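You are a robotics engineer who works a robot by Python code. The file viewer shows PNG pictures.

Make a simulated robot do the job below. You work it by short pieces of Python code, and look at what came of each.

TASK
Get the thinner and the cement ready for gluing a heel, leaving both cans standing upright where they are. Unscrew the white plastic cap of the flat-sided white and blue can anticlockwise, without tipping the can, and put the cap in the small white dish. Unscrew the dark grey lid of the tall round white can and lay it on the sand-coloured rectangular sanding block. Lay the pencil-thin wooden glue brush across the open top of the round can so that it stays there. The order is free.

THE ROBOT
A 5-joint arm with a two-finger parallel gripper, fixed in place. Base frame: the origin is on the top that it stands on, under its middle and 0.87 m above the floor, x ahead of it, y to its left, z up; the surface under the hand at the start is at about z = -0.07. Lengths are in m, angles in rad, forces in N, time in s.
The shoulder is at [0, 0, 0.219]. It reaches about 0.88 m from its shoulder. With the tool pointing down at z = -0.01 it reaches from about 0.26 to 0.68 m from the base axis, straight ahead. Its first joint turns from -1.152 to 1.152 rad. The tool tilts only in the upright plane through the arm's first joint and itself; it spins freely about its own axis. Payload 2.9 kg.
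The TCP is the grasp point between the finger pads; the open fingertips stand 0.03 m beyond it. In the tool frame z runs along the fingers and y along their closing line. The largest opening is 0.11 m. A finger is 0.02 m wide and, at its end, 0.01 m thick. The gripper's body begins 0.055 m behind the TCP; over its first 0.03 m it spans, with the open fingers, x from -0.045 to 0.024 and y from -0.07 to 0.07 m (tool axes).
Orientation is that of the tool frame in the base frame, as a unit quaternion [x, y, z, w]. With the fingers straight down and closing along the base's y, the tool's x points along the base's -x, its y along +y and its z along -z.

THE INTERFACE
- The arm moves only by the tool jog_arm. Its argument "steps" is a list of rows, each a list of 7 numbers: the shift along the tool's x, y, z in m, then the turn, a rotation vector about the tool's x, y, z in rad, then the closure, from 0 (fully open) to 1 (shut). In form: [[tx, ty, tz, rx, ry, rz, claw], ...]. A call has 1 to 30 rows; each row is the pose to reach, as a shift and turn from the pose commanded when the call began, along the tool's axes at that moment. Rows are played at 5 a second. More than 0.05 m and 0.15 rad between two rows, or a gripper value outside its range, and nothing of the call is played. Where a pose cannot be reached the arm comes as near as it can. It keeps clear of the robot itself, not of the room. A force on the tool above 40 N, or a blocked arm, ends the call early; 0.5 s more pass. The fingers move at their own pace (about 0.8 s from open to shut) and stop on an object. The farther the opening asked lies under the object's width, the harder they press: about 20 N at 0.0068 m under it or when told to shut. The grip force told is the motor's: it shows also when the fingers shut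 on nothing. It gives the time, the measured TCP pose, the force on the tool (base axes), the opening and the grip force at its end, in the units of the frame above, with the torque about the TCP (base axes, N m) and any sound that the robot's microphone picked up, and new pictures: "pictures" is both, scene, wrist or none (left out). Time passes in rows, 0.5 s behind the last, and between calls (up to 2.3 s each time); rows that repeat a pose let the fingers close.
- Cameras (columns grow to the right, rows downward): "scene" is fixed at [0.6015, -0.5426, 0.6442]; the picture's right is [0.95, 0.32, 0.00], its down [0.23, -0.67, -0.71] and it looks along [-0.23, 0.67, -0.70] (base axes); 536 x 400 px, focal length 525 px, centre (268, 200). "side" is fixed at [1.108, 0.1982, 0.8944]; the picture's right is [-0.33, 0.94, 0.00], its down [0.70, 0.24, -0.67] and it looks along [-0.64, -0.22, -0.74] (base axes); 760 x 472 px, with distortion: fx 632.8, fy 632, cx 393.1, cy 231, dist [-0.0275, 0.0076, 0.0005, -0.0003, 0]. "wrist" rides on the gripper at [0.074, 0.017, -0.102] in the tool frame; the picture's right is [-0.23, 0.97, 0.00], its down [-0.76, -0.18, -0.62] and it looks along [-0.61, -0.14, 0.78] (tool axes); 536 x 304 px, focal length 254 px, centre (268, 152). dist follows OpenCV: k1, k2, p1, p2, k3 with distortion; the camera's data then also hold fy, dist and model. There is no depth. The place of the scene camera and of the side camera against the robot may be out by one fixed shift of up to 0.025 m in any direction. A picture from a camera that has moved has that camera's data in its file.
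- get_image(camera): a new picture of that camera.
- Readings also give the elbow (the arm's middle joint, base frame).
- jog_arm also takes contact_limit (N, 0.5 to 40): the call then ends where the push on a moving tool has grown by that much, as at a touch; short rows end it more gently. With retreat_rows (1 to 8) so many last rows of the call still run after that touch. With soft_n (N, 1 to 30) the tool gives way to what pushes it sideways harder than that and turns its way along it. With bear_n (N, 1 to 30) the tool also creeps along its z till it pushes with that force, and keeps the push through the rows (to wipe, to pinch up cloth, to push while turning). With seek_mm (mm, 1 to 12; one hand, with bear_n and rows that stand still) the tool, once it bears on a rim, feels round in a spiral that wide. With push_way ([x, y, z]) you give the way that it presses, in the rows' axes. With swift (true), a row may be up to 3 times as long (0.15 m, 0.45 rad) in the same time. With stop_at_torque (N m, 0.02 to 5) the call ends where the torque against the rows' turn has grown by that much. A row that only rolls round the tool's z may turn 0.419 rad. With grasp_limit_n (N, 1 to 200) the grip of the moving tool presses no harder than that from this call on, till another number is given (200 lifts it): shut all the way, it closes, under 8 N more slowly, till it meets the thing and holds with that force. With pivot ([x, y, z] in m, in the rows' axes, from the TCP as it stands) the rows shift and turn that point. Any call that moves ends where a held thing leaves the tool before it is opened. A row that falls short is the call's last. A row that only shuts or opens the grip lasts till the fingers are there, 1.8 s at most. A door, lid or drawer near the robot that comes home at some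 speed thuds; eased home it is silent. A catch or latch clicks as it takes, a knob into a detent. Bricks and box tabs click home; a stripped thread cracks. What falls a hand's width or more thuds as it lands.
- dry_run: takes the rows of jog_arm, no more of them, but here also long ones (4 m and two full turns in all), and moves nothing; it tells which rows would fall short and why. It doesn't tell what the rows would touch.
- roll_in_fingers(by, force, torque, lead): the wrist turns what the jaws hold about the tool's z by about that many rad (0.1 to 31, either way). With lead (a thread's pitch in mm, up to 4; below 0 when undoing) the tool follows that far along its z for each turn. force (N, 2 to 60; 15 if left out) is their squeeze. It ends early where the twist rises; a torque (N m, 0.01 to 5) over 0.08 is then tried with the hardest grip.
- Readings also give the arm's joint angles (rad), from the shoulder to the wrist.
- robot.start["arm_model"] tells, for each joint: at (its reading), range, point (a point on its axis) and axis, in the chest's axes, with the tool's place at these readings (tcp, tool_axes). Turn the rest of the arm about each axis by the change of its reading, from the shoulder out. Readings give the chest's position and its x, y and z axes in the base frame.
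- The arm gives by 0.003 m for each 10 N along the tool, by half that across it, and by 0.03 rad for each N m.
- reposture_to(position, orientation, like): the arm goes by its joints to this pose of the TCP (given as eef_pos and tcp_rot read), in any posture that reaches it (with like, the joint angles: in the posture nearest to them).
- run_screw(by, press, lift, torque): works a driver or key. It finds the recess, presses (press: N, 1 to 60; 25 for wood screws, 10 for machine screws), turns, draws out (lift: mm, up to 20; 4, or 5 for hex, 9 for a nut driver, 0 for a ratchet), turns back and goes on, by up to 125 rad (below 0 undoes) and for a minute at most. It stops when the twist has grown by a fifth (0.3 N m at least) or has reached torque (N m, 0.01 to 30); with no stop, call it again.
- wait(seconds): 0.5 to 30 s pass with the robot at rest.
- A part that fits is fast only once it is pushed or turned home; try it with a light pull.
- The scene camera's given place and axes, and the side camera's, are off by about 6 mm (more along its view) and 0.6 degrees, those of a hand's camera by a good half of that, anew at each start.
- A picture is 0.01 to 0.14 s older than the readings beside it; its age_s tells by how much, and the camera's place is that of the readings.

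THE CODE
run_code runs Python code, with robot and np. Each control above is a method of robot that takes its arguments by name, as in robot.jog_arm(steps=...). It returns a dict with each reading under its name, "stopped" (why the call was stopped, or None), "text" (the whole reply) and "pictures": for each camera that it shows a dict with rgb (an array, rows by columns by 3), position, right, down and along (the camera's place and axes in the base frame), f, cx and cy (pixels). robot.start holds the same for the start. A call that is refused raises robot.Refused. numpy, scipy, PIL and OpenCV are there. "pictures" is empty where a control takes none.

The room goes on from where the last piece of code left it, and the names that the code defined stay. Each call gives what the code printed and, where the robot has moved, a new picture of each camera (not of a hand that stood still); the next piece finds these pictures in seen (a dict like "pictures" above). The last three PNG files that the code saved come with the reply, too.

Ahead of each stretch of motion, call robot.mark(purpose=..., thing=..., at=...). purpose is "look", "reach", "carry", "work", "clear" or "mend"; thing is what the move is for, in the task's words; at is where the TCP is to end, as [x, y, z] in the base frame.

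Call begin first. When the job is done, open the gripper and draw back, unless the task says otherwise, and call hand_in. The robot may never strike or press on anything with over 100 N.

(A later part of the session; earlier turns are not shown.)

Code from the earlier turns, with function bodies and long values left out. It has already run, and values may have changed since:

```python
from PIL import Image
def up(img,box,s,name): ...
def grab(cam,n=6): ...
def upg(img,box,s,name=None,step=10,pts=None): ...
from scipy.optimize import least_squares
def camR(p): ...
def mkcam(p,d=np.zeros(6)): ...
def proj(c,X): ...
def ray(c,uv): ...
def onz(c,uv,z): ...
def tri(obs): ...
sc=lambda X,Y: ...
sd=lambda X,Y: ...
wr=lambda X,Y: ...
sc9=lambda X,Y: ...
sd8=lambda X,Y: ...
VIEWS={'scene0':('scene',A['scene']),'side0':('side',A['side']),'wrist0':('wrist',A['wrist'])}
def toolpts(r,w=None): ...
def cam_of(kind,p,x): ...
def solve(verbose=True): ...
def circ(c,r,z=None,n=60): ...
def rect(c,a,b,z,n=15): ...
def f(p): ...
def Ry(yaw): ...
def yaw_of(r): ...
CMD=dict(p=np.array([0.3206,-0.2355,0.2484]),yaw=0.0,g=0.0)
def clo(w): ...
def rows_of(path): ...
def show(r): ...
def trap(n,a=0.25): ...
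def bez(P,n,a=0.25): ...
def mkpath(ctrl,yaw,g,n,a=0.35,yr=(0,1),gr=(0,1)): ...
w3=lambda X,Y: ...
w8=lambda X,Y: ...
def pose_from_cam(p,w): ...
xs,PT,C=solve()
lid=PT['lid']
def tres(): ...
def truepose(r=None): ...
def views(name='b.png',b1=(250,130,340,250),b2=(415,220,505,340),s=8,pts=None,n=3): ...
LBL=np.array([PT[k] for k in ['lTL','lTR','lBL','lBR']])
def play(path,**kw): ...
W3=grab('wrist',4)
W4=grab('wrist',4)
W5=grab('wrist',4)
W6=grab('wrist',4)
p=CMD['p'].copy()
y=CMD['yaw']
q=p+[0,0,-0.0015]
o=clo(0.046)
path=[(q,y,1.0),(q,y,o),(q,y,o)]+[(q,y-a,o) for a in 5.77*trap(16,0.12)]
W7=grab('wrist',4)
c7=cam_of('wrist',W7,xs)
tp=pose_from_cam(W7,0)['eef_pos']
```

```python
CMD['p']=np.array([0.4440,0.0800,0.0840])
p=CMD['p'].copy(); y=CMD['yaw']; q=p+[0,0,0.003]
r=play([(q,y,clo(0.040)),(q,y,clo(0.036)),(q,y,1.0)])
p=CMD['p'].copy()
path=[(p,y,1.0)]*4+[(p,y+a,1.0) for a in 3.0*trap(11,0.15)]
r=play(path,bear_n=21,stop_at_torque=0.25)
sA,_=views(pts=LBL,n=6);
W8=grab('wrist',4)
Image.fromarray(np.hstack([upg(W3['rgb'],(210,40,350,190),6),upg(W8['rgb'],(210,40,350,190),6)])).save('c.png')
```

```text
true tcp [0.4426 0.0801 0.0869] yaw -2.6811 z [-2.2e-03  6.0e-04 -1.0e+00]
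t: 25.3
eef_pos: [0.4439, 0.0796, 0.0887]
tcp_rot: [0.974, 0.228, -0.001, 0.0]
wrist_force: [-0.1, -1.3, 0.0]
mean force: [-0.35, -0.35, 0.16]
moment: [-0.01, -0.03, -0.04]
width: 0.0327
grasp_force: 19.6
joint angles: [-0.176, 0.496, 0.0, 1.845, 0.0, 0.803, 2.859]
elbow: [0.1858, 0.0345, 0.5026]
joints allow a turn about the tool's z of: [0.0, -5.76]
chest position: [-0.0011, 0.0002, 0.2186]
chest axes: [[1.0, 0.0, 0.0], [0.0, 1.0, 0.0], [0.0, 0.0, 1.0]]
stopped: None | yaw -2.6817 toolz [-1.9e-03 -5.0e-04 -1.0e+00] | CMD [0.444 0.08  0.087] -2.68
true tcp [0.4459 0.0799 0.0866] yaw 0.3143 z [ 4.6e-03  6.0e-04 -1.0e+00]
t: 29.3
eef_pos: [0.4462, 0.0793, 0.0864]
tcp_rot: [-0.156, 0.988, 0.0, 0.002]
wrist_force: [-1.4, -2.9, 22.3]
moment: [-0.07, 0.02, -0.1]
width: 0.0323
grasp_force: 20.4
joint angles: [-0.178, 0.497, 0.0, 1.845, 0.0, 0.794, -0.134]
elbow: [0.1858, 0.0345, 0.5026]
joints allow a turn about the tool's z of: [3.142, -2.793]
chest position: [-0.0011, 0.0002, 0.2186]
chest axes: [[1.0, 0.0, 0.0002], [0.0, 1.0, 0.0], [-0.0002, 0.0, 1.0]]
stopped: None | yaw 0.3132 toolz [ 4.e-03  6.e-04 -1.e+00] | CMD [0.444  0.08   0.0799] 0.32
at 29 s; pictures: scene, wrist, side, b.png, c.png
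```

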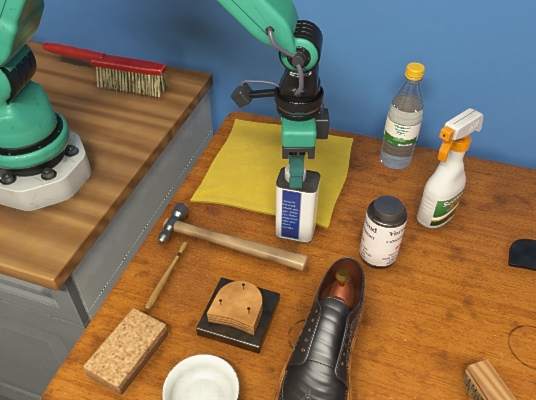

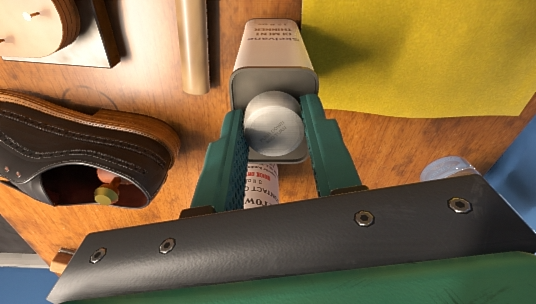

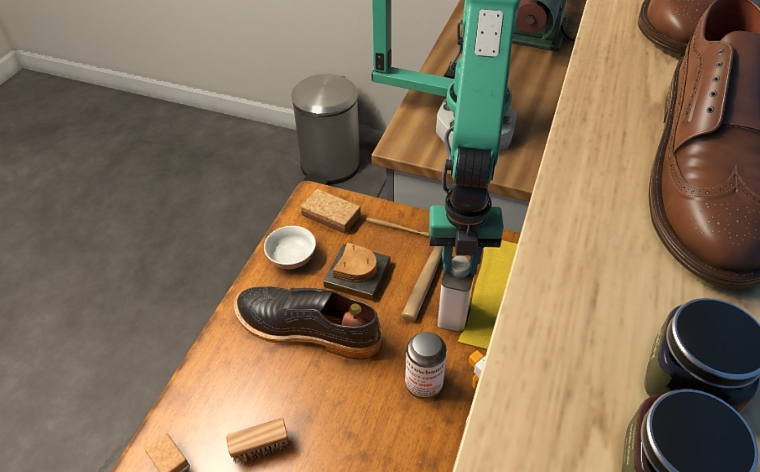

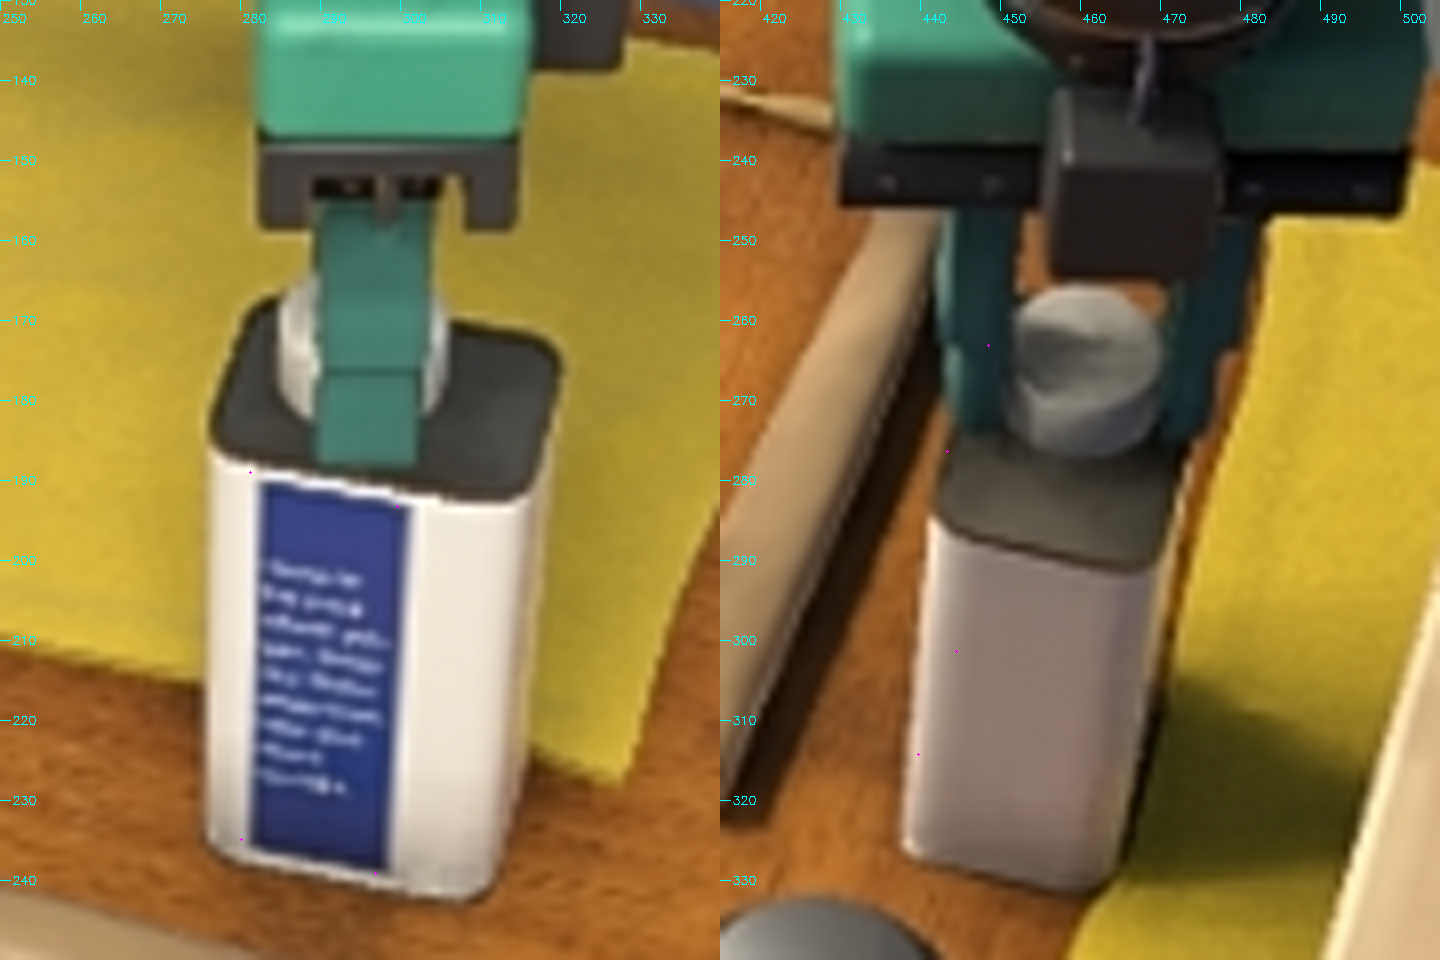

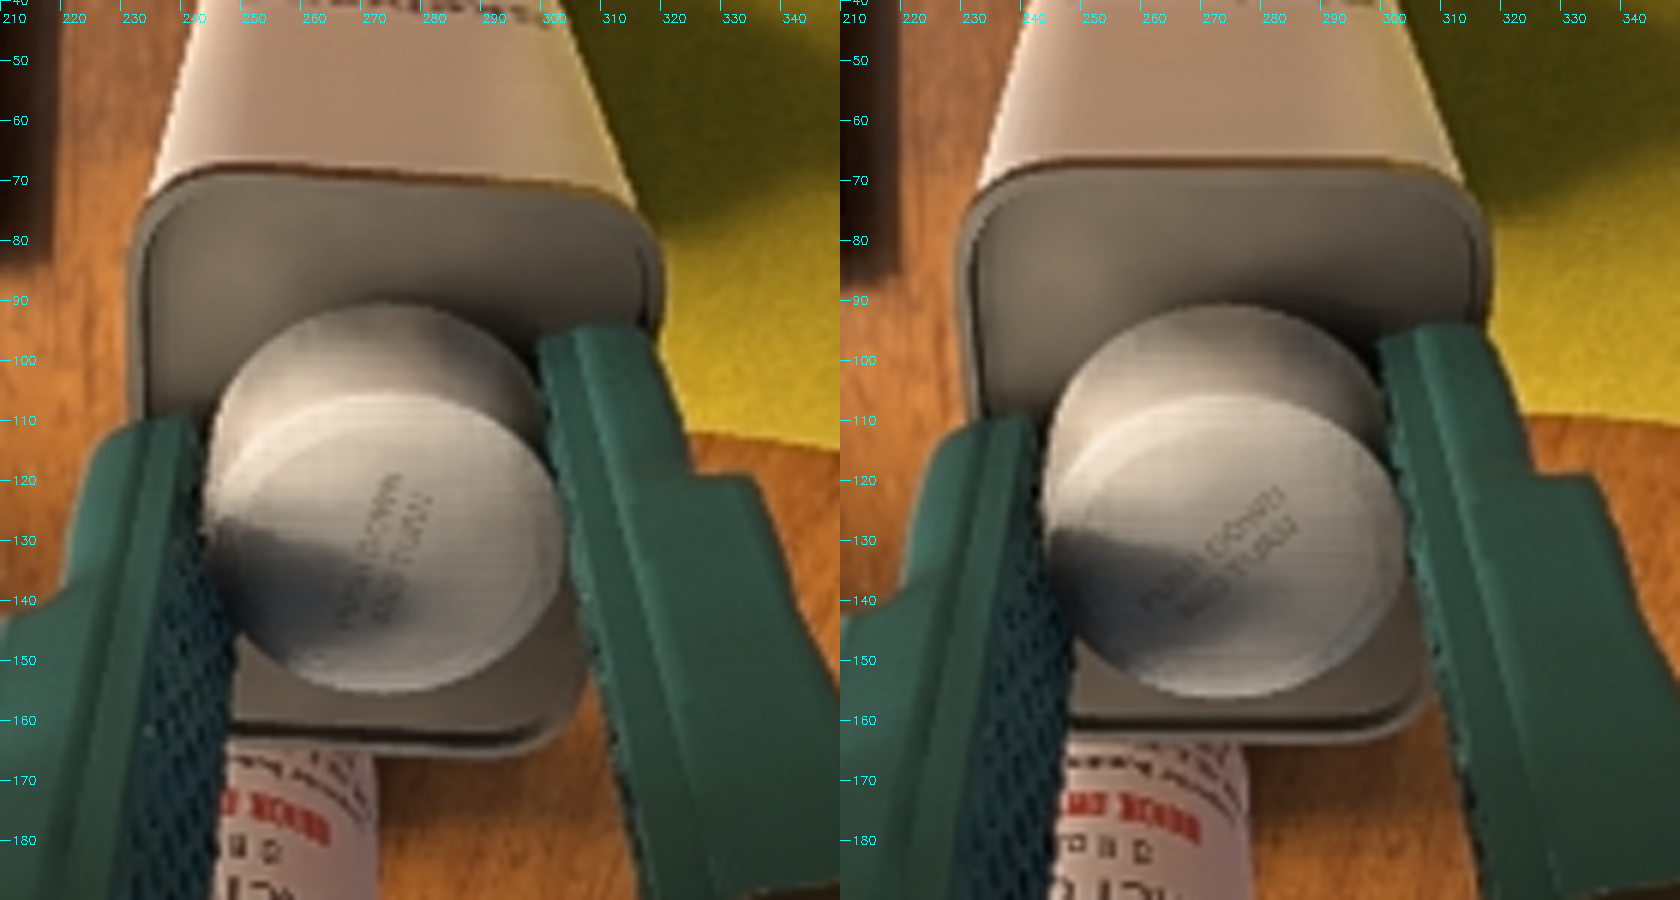

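```python
p=CMD['p'].copy(); y=CMD['yaw']; q=p+[0.0005,0,0.014]
robot.mark(purpose='work',thing='white plastic cap of the flat-sided can',at=[0.4445,0.08,0.091])
path=[(p+(q-p)*a,y,1.0) for a in (0.3,0.6,0.85,1)]
r=play(path)
views(pts=LBL);
W9=grab('wrist',4)
Image.fromarray(np.hstack([upg(W8['rgb'],(210,10,350,190),6),upg(W9['rgb'],(210,10,350,190),6)])).save('c.png')
```

```text
true tcp [0.4455 0.08   0.0889] yaw 0.316 z [-3.3e-03  3.0e-04 -1.0e+00]
t: 30.5
eef_pos: [0.4453, 0.0784, 0.0907]
tcp_rot: [-0.157, 0.988, -0.001, -0.002]
wrist_force: [-0.1, -0.6, 0.2]
moment: [-0.03, -0.03, 0.02]
width: 0.0323
grasp_force: 19.8
joint angles: [-0.176, 0.494, 0.0, 1.84, 0.0, 0.812, -0.14]
elbow: [0.1833, 0.0337, 0.5035]
joints allow a turn about the tool's z of: [3.142, -2.793]
chest position: [-0.0011, 0.0002, 0.2186]
chest axes: [[1.0, 0.0, 0.0], [0.0, 1.0, 0.0], [0.0, 0.0, 1.0]]
stopped: None | yaw 0.3152 toolz [-0.0036 -0.0026 -1.    ] | CMD [0.4445 0.08   0.0939] 0.32
at 30 s; pictures: scene, wrist, side, b.png, c.png
```

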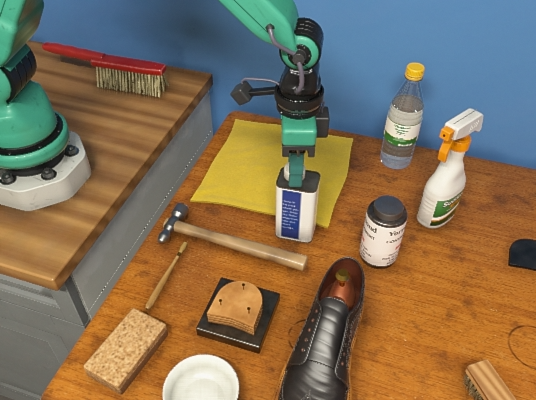

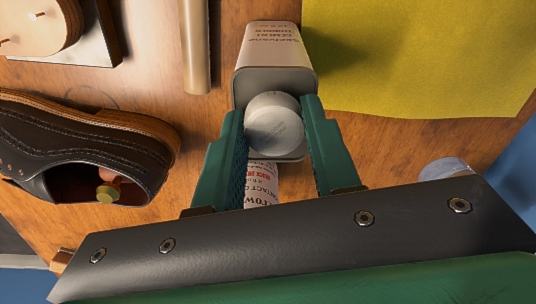

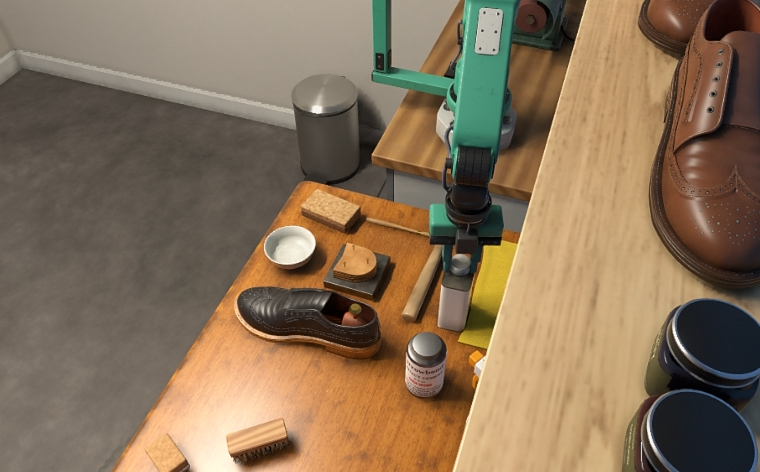

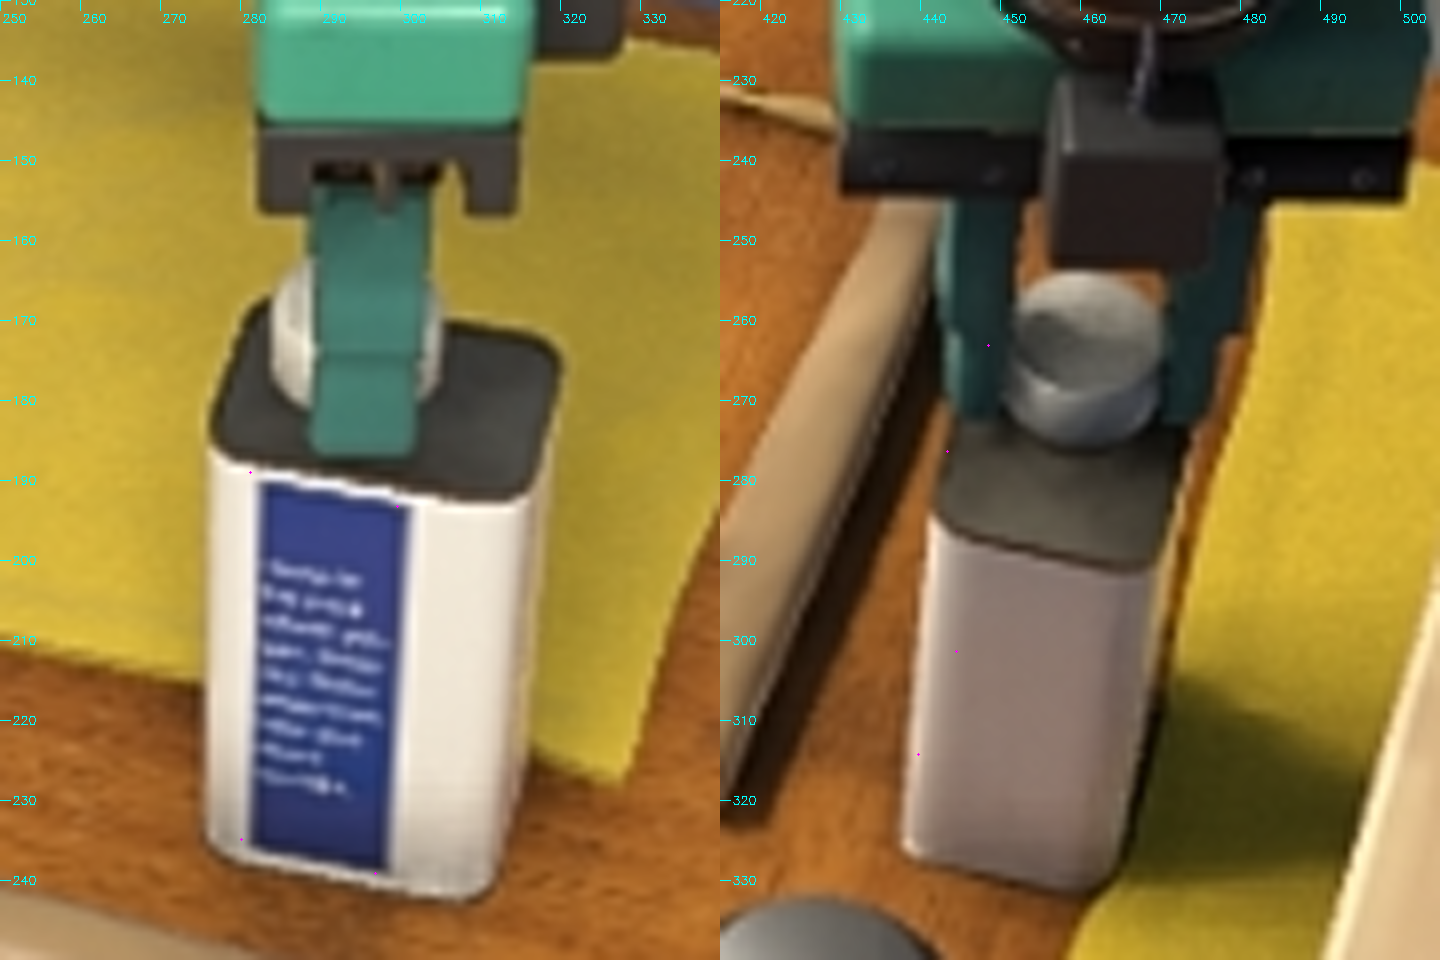

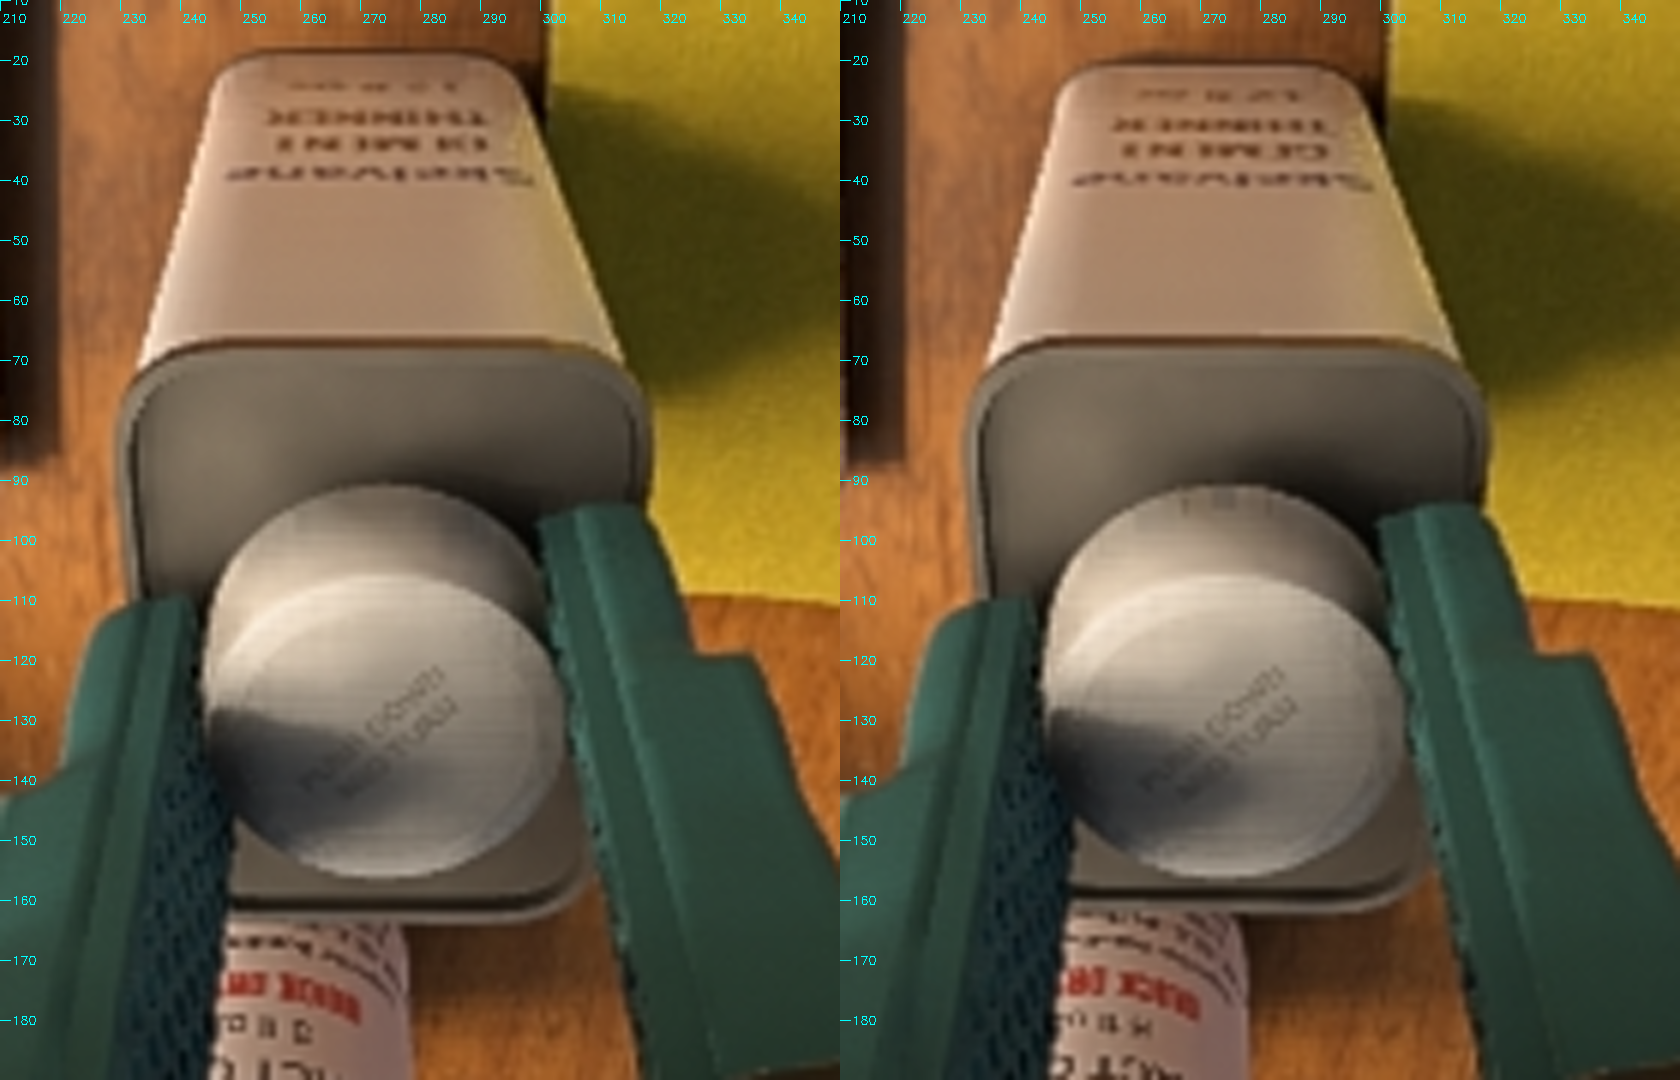

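```python
s=least_squares(f,[0.42,-0.27,-0.03,0.05]);DISH=s.x;print('dish',DISH)
CMD['p']=np.array([0.4448,0.0796,0.0898])
robot.mark(purpose='carry',thing='white plastic cap to the small white dish',at=[float(DISH[0]),float(DISH[1]),-0.034])
p=CMD['p'].copy(); y=CMD['yaw']
r=play([(p+[0,0,dz],y,1.0) for dz in (0.004,0.008,0.012,0.016)],contact_limit=2.0)
if not r['stopped'] and abs(r['wrist_force'][2])<1.5:
    path=mkpath([[0.444,0.07,0.16],[DISH[0],DISH[1],0.17],[DISH[0],DISH[1],0.08],[DISH[0],DISH[1],-0.012]],-0.5,1.0,16,yr=(0.1,0.9))
    r=play(path)
    views(b1=(150,280,270,400),b2=(240,170,360,290),s=7)
    W10=grab('wrist',4); c=cam_of('wrist',W10,xs)
    upg(W10['rgb'],(130,0,430,230),5,'c.png',pts=proj(c,np.vstack([circ(DISH,DISH[3]),circ(DISH,0.03,-0.063)])))
```

```text
dish [ 0.41918376 -0.25952605 -0.03415381  0.04989875]
true tcp [0.4453 0.0798 0.1071] yaw 0.3159 z [-4.3e-03 -8.0e-04 -1.0e+00]
t: 31.8
eef_pos: [0.445, 0.0789, 0.1084]
tcp_rot: [-0.157, 0.988, -0.001, -0.002]
wrist_force: [-0.2, -0.1, -0.3]
moment: [0.02, 0.01, 0.02]
width: 0.0335
grasp_force: 0.4
joint angles: [-0.176, 0.463, 0.0, 1.827, 0.0, 0.855, -0.14]
elbow: [0.1751, 0.0349, 0.5069]
joints allow a turn about the tool's z of: [3.142, -2.793]
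chest position: [-0.0011, 0.0002, 0.2186]
chest axes: [[1.0, 0.0, 0.0], [0.0, 1.0, 0.0], [0.0, 0.0, 1.0]]
stopped: None | yaw 0.3152 toolz [-0.0036 -0.0026 -1.    ] | CMD [0.4448 0.0796 0.1058] 0.32
max step 0.0425 0.08
true tcp [ 0.418  -0.2589 -0.0114] yaw -0.4958 z [-0.0012  0.0012 -1.    ]
t: 35.3
eef_pos: [0.4188, -0.2585, -0.01]
tcp_rot: [0.245, 0.969, 0.0, -0.001]
wrist_force: [-0.6, 0.1, 0.1]
moment: [-0.01, 0.0, 0.0]
width: 0.0325
grasp_force: 20.0
joint angles: [0.555, 0.78, 0.0, 1.695, 0.0, 0.668, -0.059]
elbow: [0.223, -0.1362, 0.4403]
joints allow a turn about the tool's z of: [2.967, -2.967]
chest position: [-0.0011, 0.0002, 0.2186]
chest axes: [[1.0, 0.0, 0.0], [0.0, 1.0, 0.0], [0.0, 0.0, 1.0]]
stopped: None | yaw -0.4953 toolz [-1.9e-03  5.0e-04 -1.0e+00] | CMD [ 0.4192 -0.2595 -0.012 ] -0.5
at 35 s; pictures: scene, wrist, side, b.png, c.png
```

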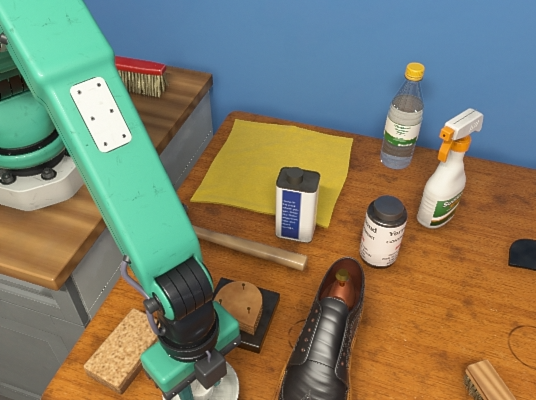

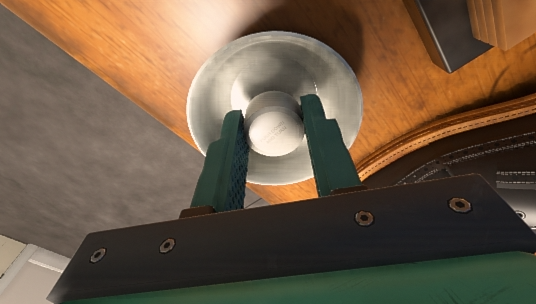

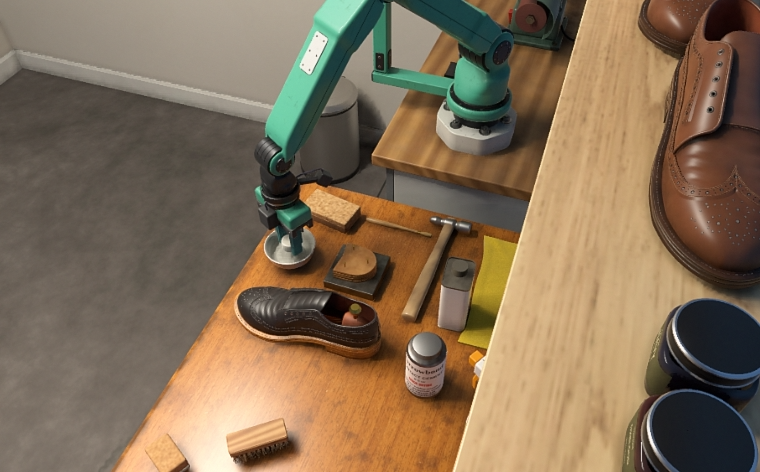

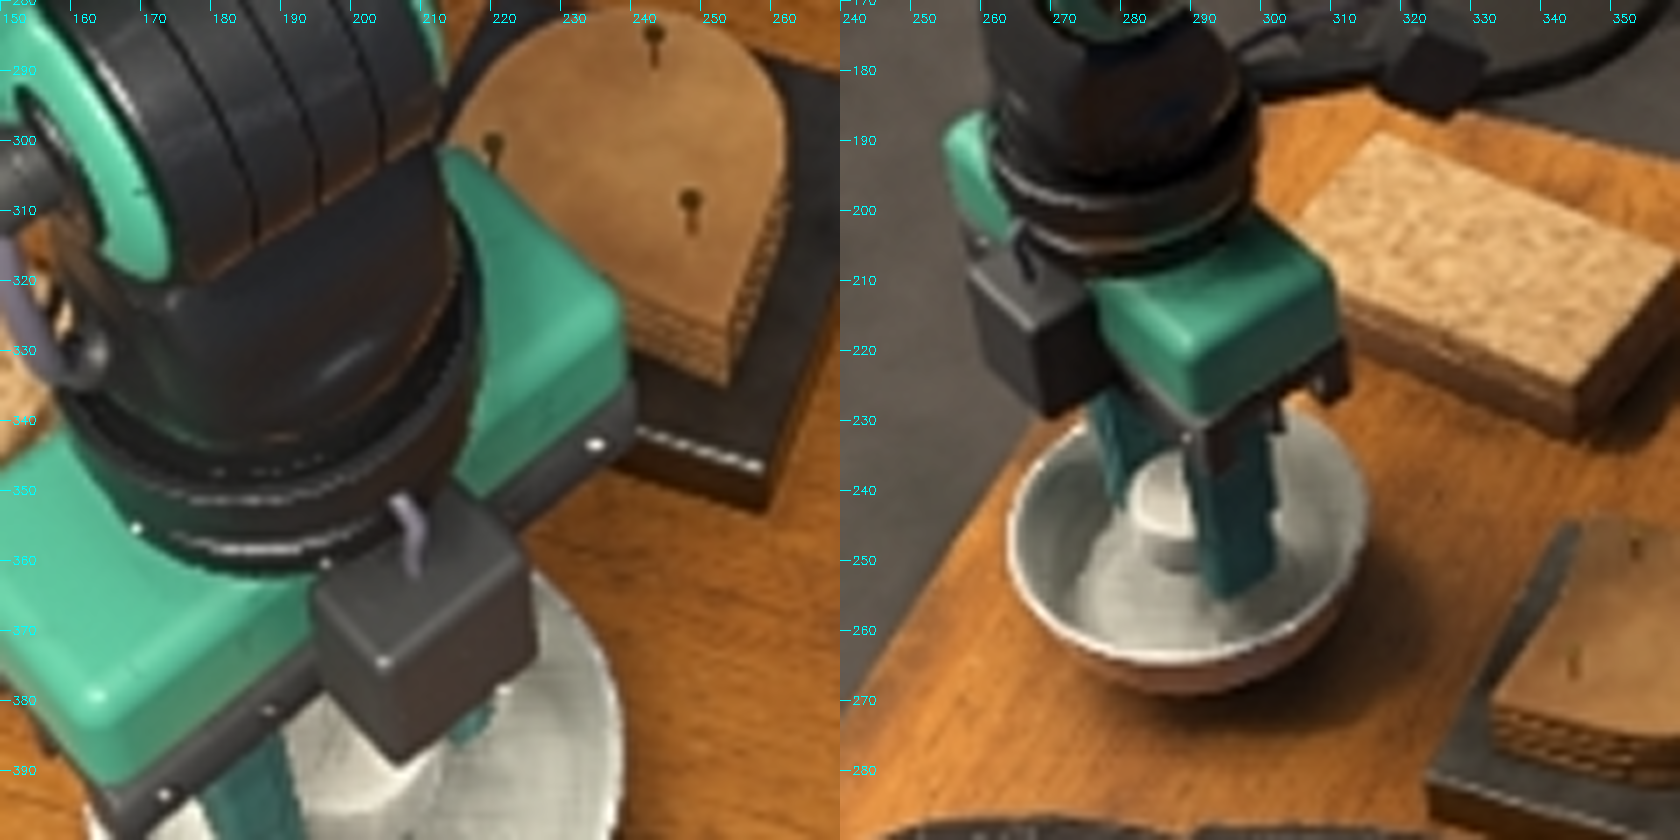

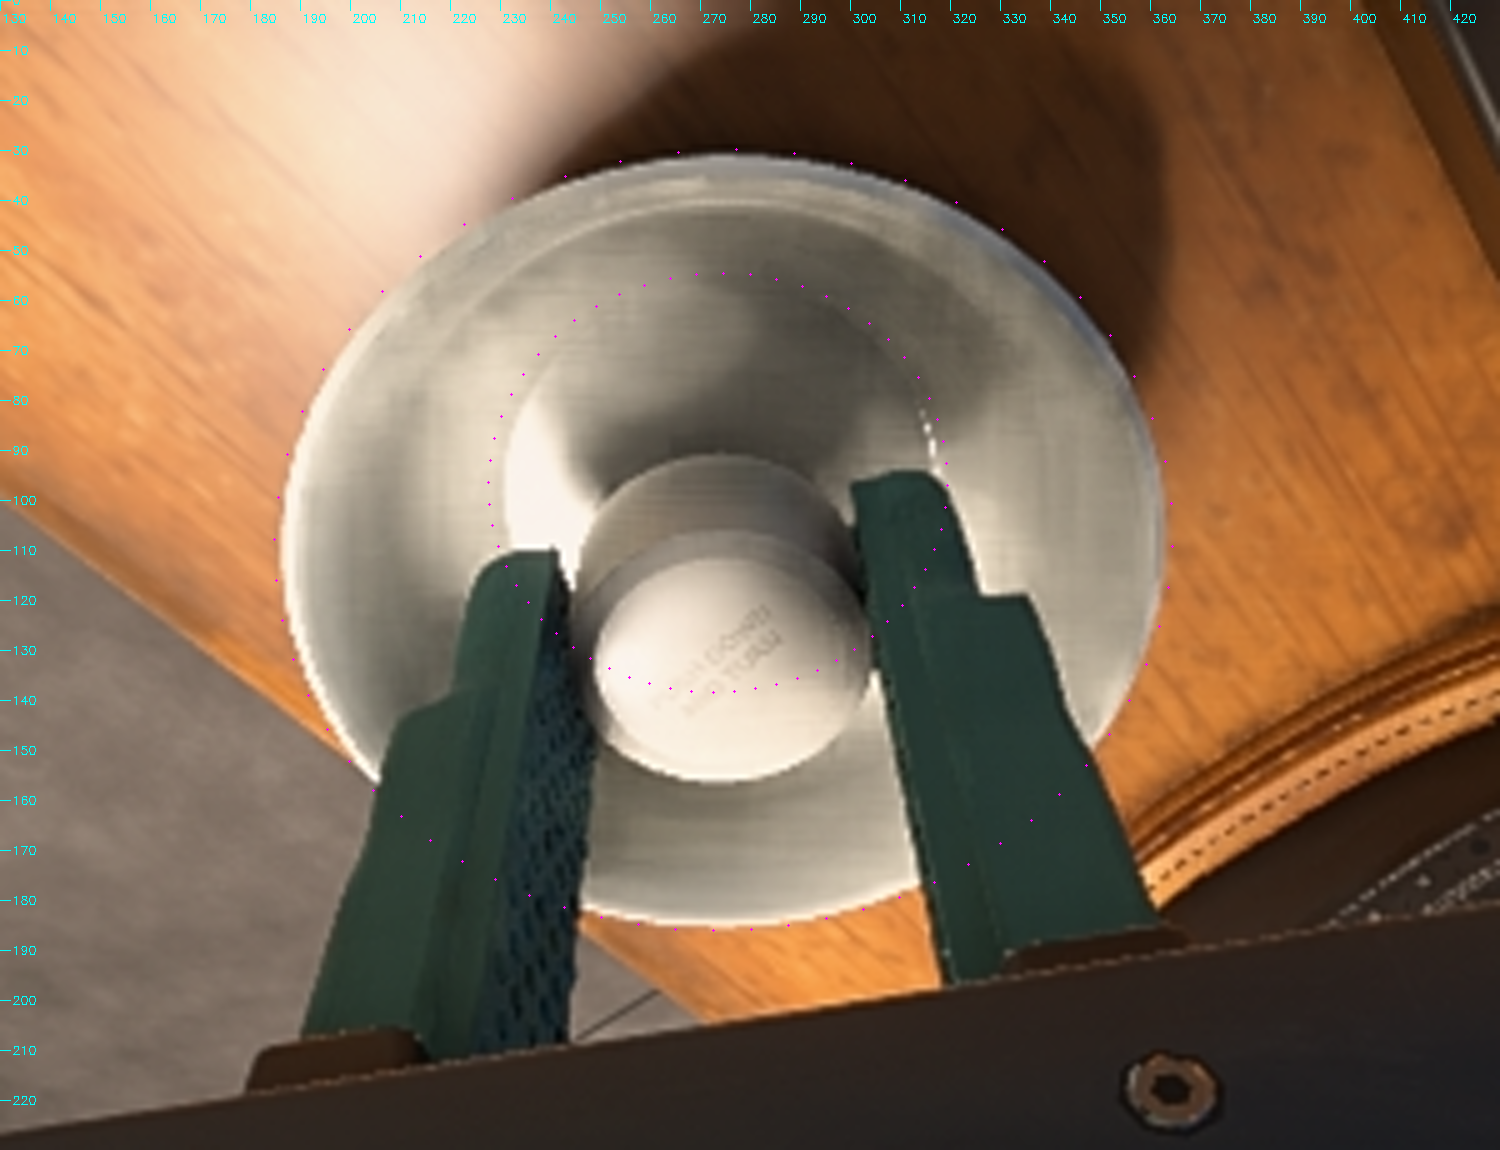

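```python
p=CMD['p'].copy(); y=CMD['yaw']
zs=[-0.017,-0.022,-0.026,-0.029,-0.031,-0.0325,-0.034,-0.0355,-0.037,-0.0385]
r=play([([p[0],p[1],z],y,1.0) for z in zs],contact_limit=2.0)
a,b=views(b1=(260,150,330,220),b2=(425,240,495,310),s=11)
```

```text
true tcp [ 0.4196 -0.2597 -0.0331] yaw -0.5041 z [-2.7e-03  3.0e-04 -1.0e+00]
t: 37.7
eef_pos: [0.419, -0.2599, -0.0333]
tcp_rot: [0.248, 0.969, 0.0, -0.001]
wrist_force: [0.1, -0.7, 1.1]
moment: [-0.01, 0.02, 0.0]
width: 0.0325
grasp_force: 20.1
joint angles: [0.555, 0.831, 0.0, 1.686, 0.0, 0.627, -0.051]
elbow: [0.23, -0.1427, 0.4275]
joints allow a turn about the tool's z of: [2.967, -2.793]
chest position: [-0.0011, 0.0002, 0.2186]
chest axes: [[1.0, 0.0, 0.0], [0.0, 1.0, 0.0], [0.0, 0.0, 1.0]]
stopped in row 9: the force on the tool changed by as much as was asked; the commanded pose now lies on the row's line, as far along as the tool got
stopped: stopped in row 9: the force on the tool changed by as much as was asked; the commanded pose now lies on the row's line, as far along as the tool got | yaw -0.5011 toolz [-1.9e-03  5.0e-04 -1.0e+00] | CMD [ 0.4196 -0.2597 -0.0334] -0.5011
at 38 s; pictures: scene, wrist, side, b.png
```

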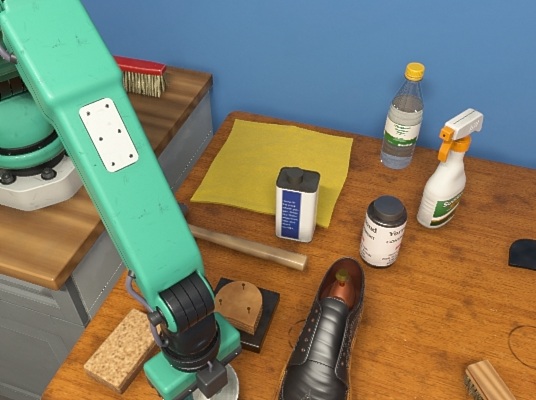

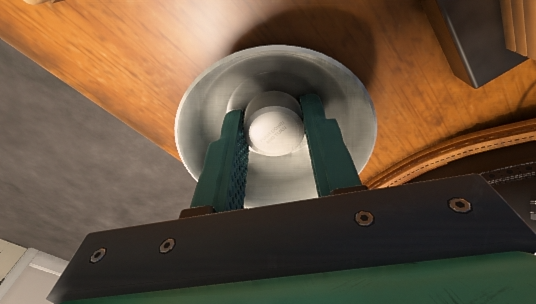

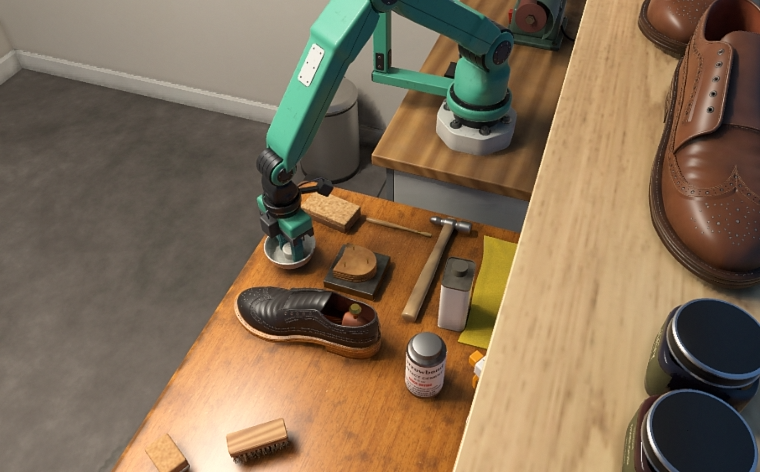

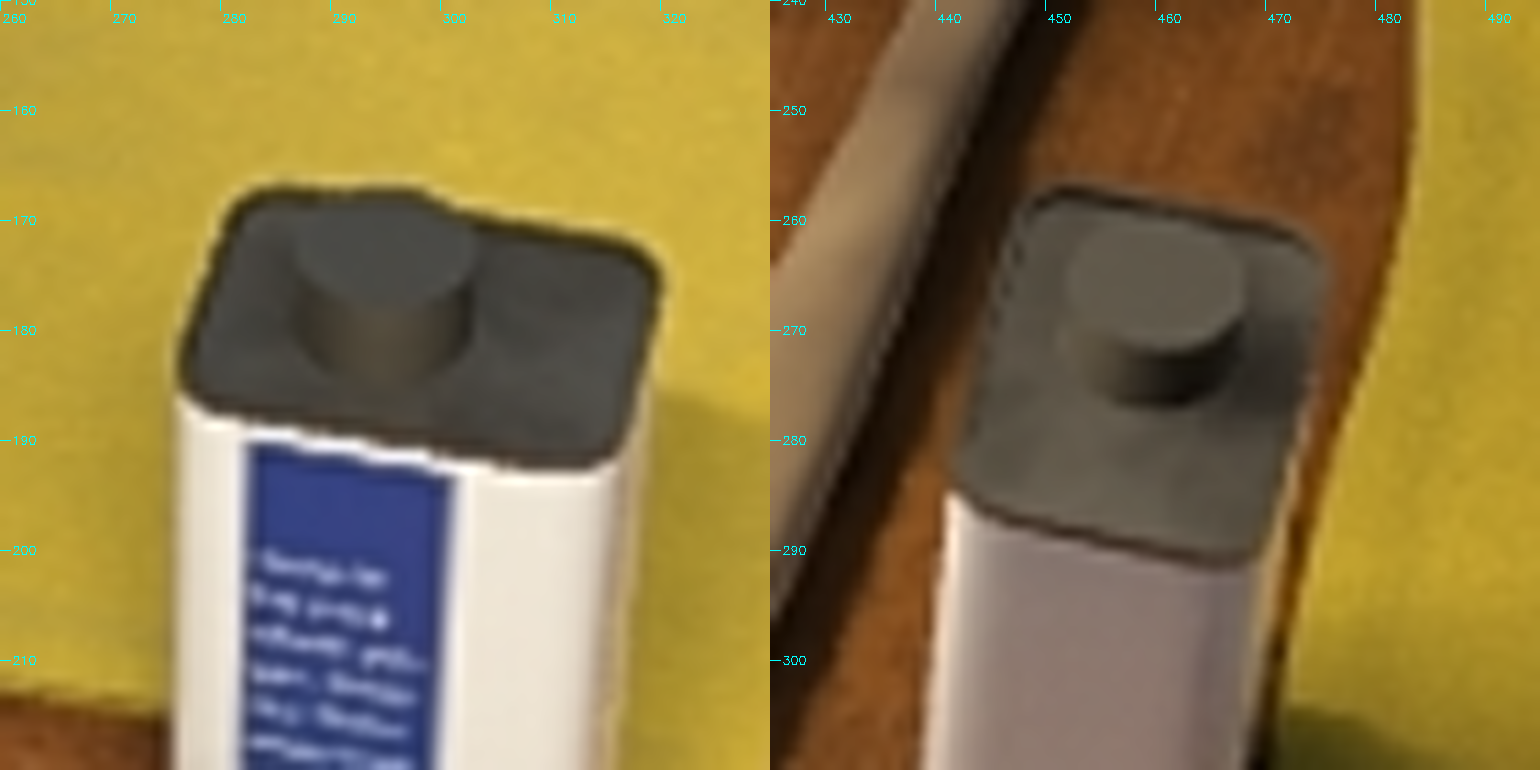

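```python
p=CMD['p'].copy(); y=CMD['yaw']
robot.mark(purpose='clear',thing='white plastic cap in the small white dish',at=[float(p[0]),float(p[1]),0.02])
o=clo(0.041)
r=play([(p+[0,0,0.0005],y,o),(p+[0,0,0.001],y,o),(p+[0,0,0.003],y,o),(p+[0,0,0.014],y,o),(p+[0,0,0.033],y,o),(p+[0,0,0.053],y,o)])
robot.mark(purpose='reach',thing='dark grey lid of the round can',at=[float(lid[0]),float(lid[1]),0.07])
path=mkpath([[p[0]+0.01,p[1]+0.02,0.14],[0.58,0.02,0.19],[lid[0],lid[1],0.15],[lid[0],lid[1],0.105]],-1.3,clo(0.064),15,yr=(0.1,0.8),gr=(0.2,0.7))
print(np.array([q[0] for q in path]).round(3))
print(robot.dry_run(steps=rows_of(path))['text'])
r=play(path); rL=r
L={c:grab(c) for c in ['scene','side','wrist']}
T=toolpts(r); T[:,2]+=0.0016
M=np.vstack([circ(lid,0.022),T])
cw=cam_of('wrist',L['wrist'],xs)
i1=upg(L['scene']['rgb'],(330,60,500,280),5,pts=proj(C['scene0'],M))
i2=upg(L['side']['rgb'],(360,200,520,420),5,pts=proj(C['side0'],M))
Image.fromarray(np.hstack([i1,i2])).save('b.png')
upg(L['wrist']['rgb'],(180,10,360,160),8,'c.png',pts=proj(cw,M));
```

```text
true tcp [ 0.4189 -0.2591  0.0201] yaw -0.5036 z [-0.002  0.002 -1.   ]
t: 39.8
eef_pos: [0.4174, -0.2582, 0.0187]
tcp_rot: [0.248, 0.969, 0.0, -0.001]
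wrist_force: [-0.2, -0.7, 0.0]
moment: [-0.01, -0.02, -0.02]
width: 0.0407
grasp_force: 0.1
joint angles: [0.553, 0.717, 0.0, 1.7, 0.0, 0.724, -0.051]
elbow: [0.2073, -0.1296, 0.4541]
joints allow a turn about the tool's z of: [2.967, -2.967]
chest position: [-0.0011, 0.0002, 0.2186]
chest axes: [[1.0, 0.0, 0.0], [0.0, 1.0, 0.0], [0.0, 0.0, 1.0]]
stopped: None | yaw -0.5011 toolz [-1.9e-03  5.0e-04 -1.0e+00] | CMD [ 0.4196 -0.2597  0.0196] -0.5011
max step 0.0458 0.094
[[ 0.42  -0.259  0.024]
 [ 0.422 -0.255  0.036]
 [ 0.427 -0.245  0.055]
 [ 0.438 -0.227  0.077]
 [ 0.454 -0.199  0.099]
 [ 0.474 -0.163  0.119]
 [ 0.495 -0.125  0.134]
 [ 0.516 -0.086  0.145]
 [ 0.538 -0.047  0.152]
 [ 0.56  -0.007  0.153]
 [ 0.578  0.028  0.149]
 [ 0.591  0.053  0.138]
 [ 0.597  0.067  0.122]
 [ 0.598  0.07   0.109]
 [ 0.598  0.07   0.105]]
every row is in reach
true tcp [0.5977 0.0708 0.1055] yaw -1.2991 z [ 0.0016  0.0023 -1.    ]
t: 43.4
eef_pos: [0.5981, 0.0705, 0.1048]
tcp_rot: [0.605, 0.796, 0.0, 0.0]
wrist_force: [-0.7, 0.8, -0.1]
moment: [0.02, -0.02, 0.01]
width: 0.0639
grasp_force: 0.0
joint angles: [-0.119, 0.871, 0.0, 1.114, 0.0, 1.159, 1.417]
elbow: [0.2775, 0.0317, 0.4161]
joints allow a turn about the tool's z of: [1.571, -4.363]
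chest position: [-0.0011, 0.0002, 0.2186]
chest axes: [[1.0, 0.0, 0.0], [0.0, 1.0, 0.0], [0.0, 0.0, 1.0]]
stopped: None | yaw -1.2998 toolz [ 0.  0. -1.] | CMD [0.5983 0.0699 0.105 ] -1.3
at 43 s; pictures: scene, wrist, side, b.png, c.png
```

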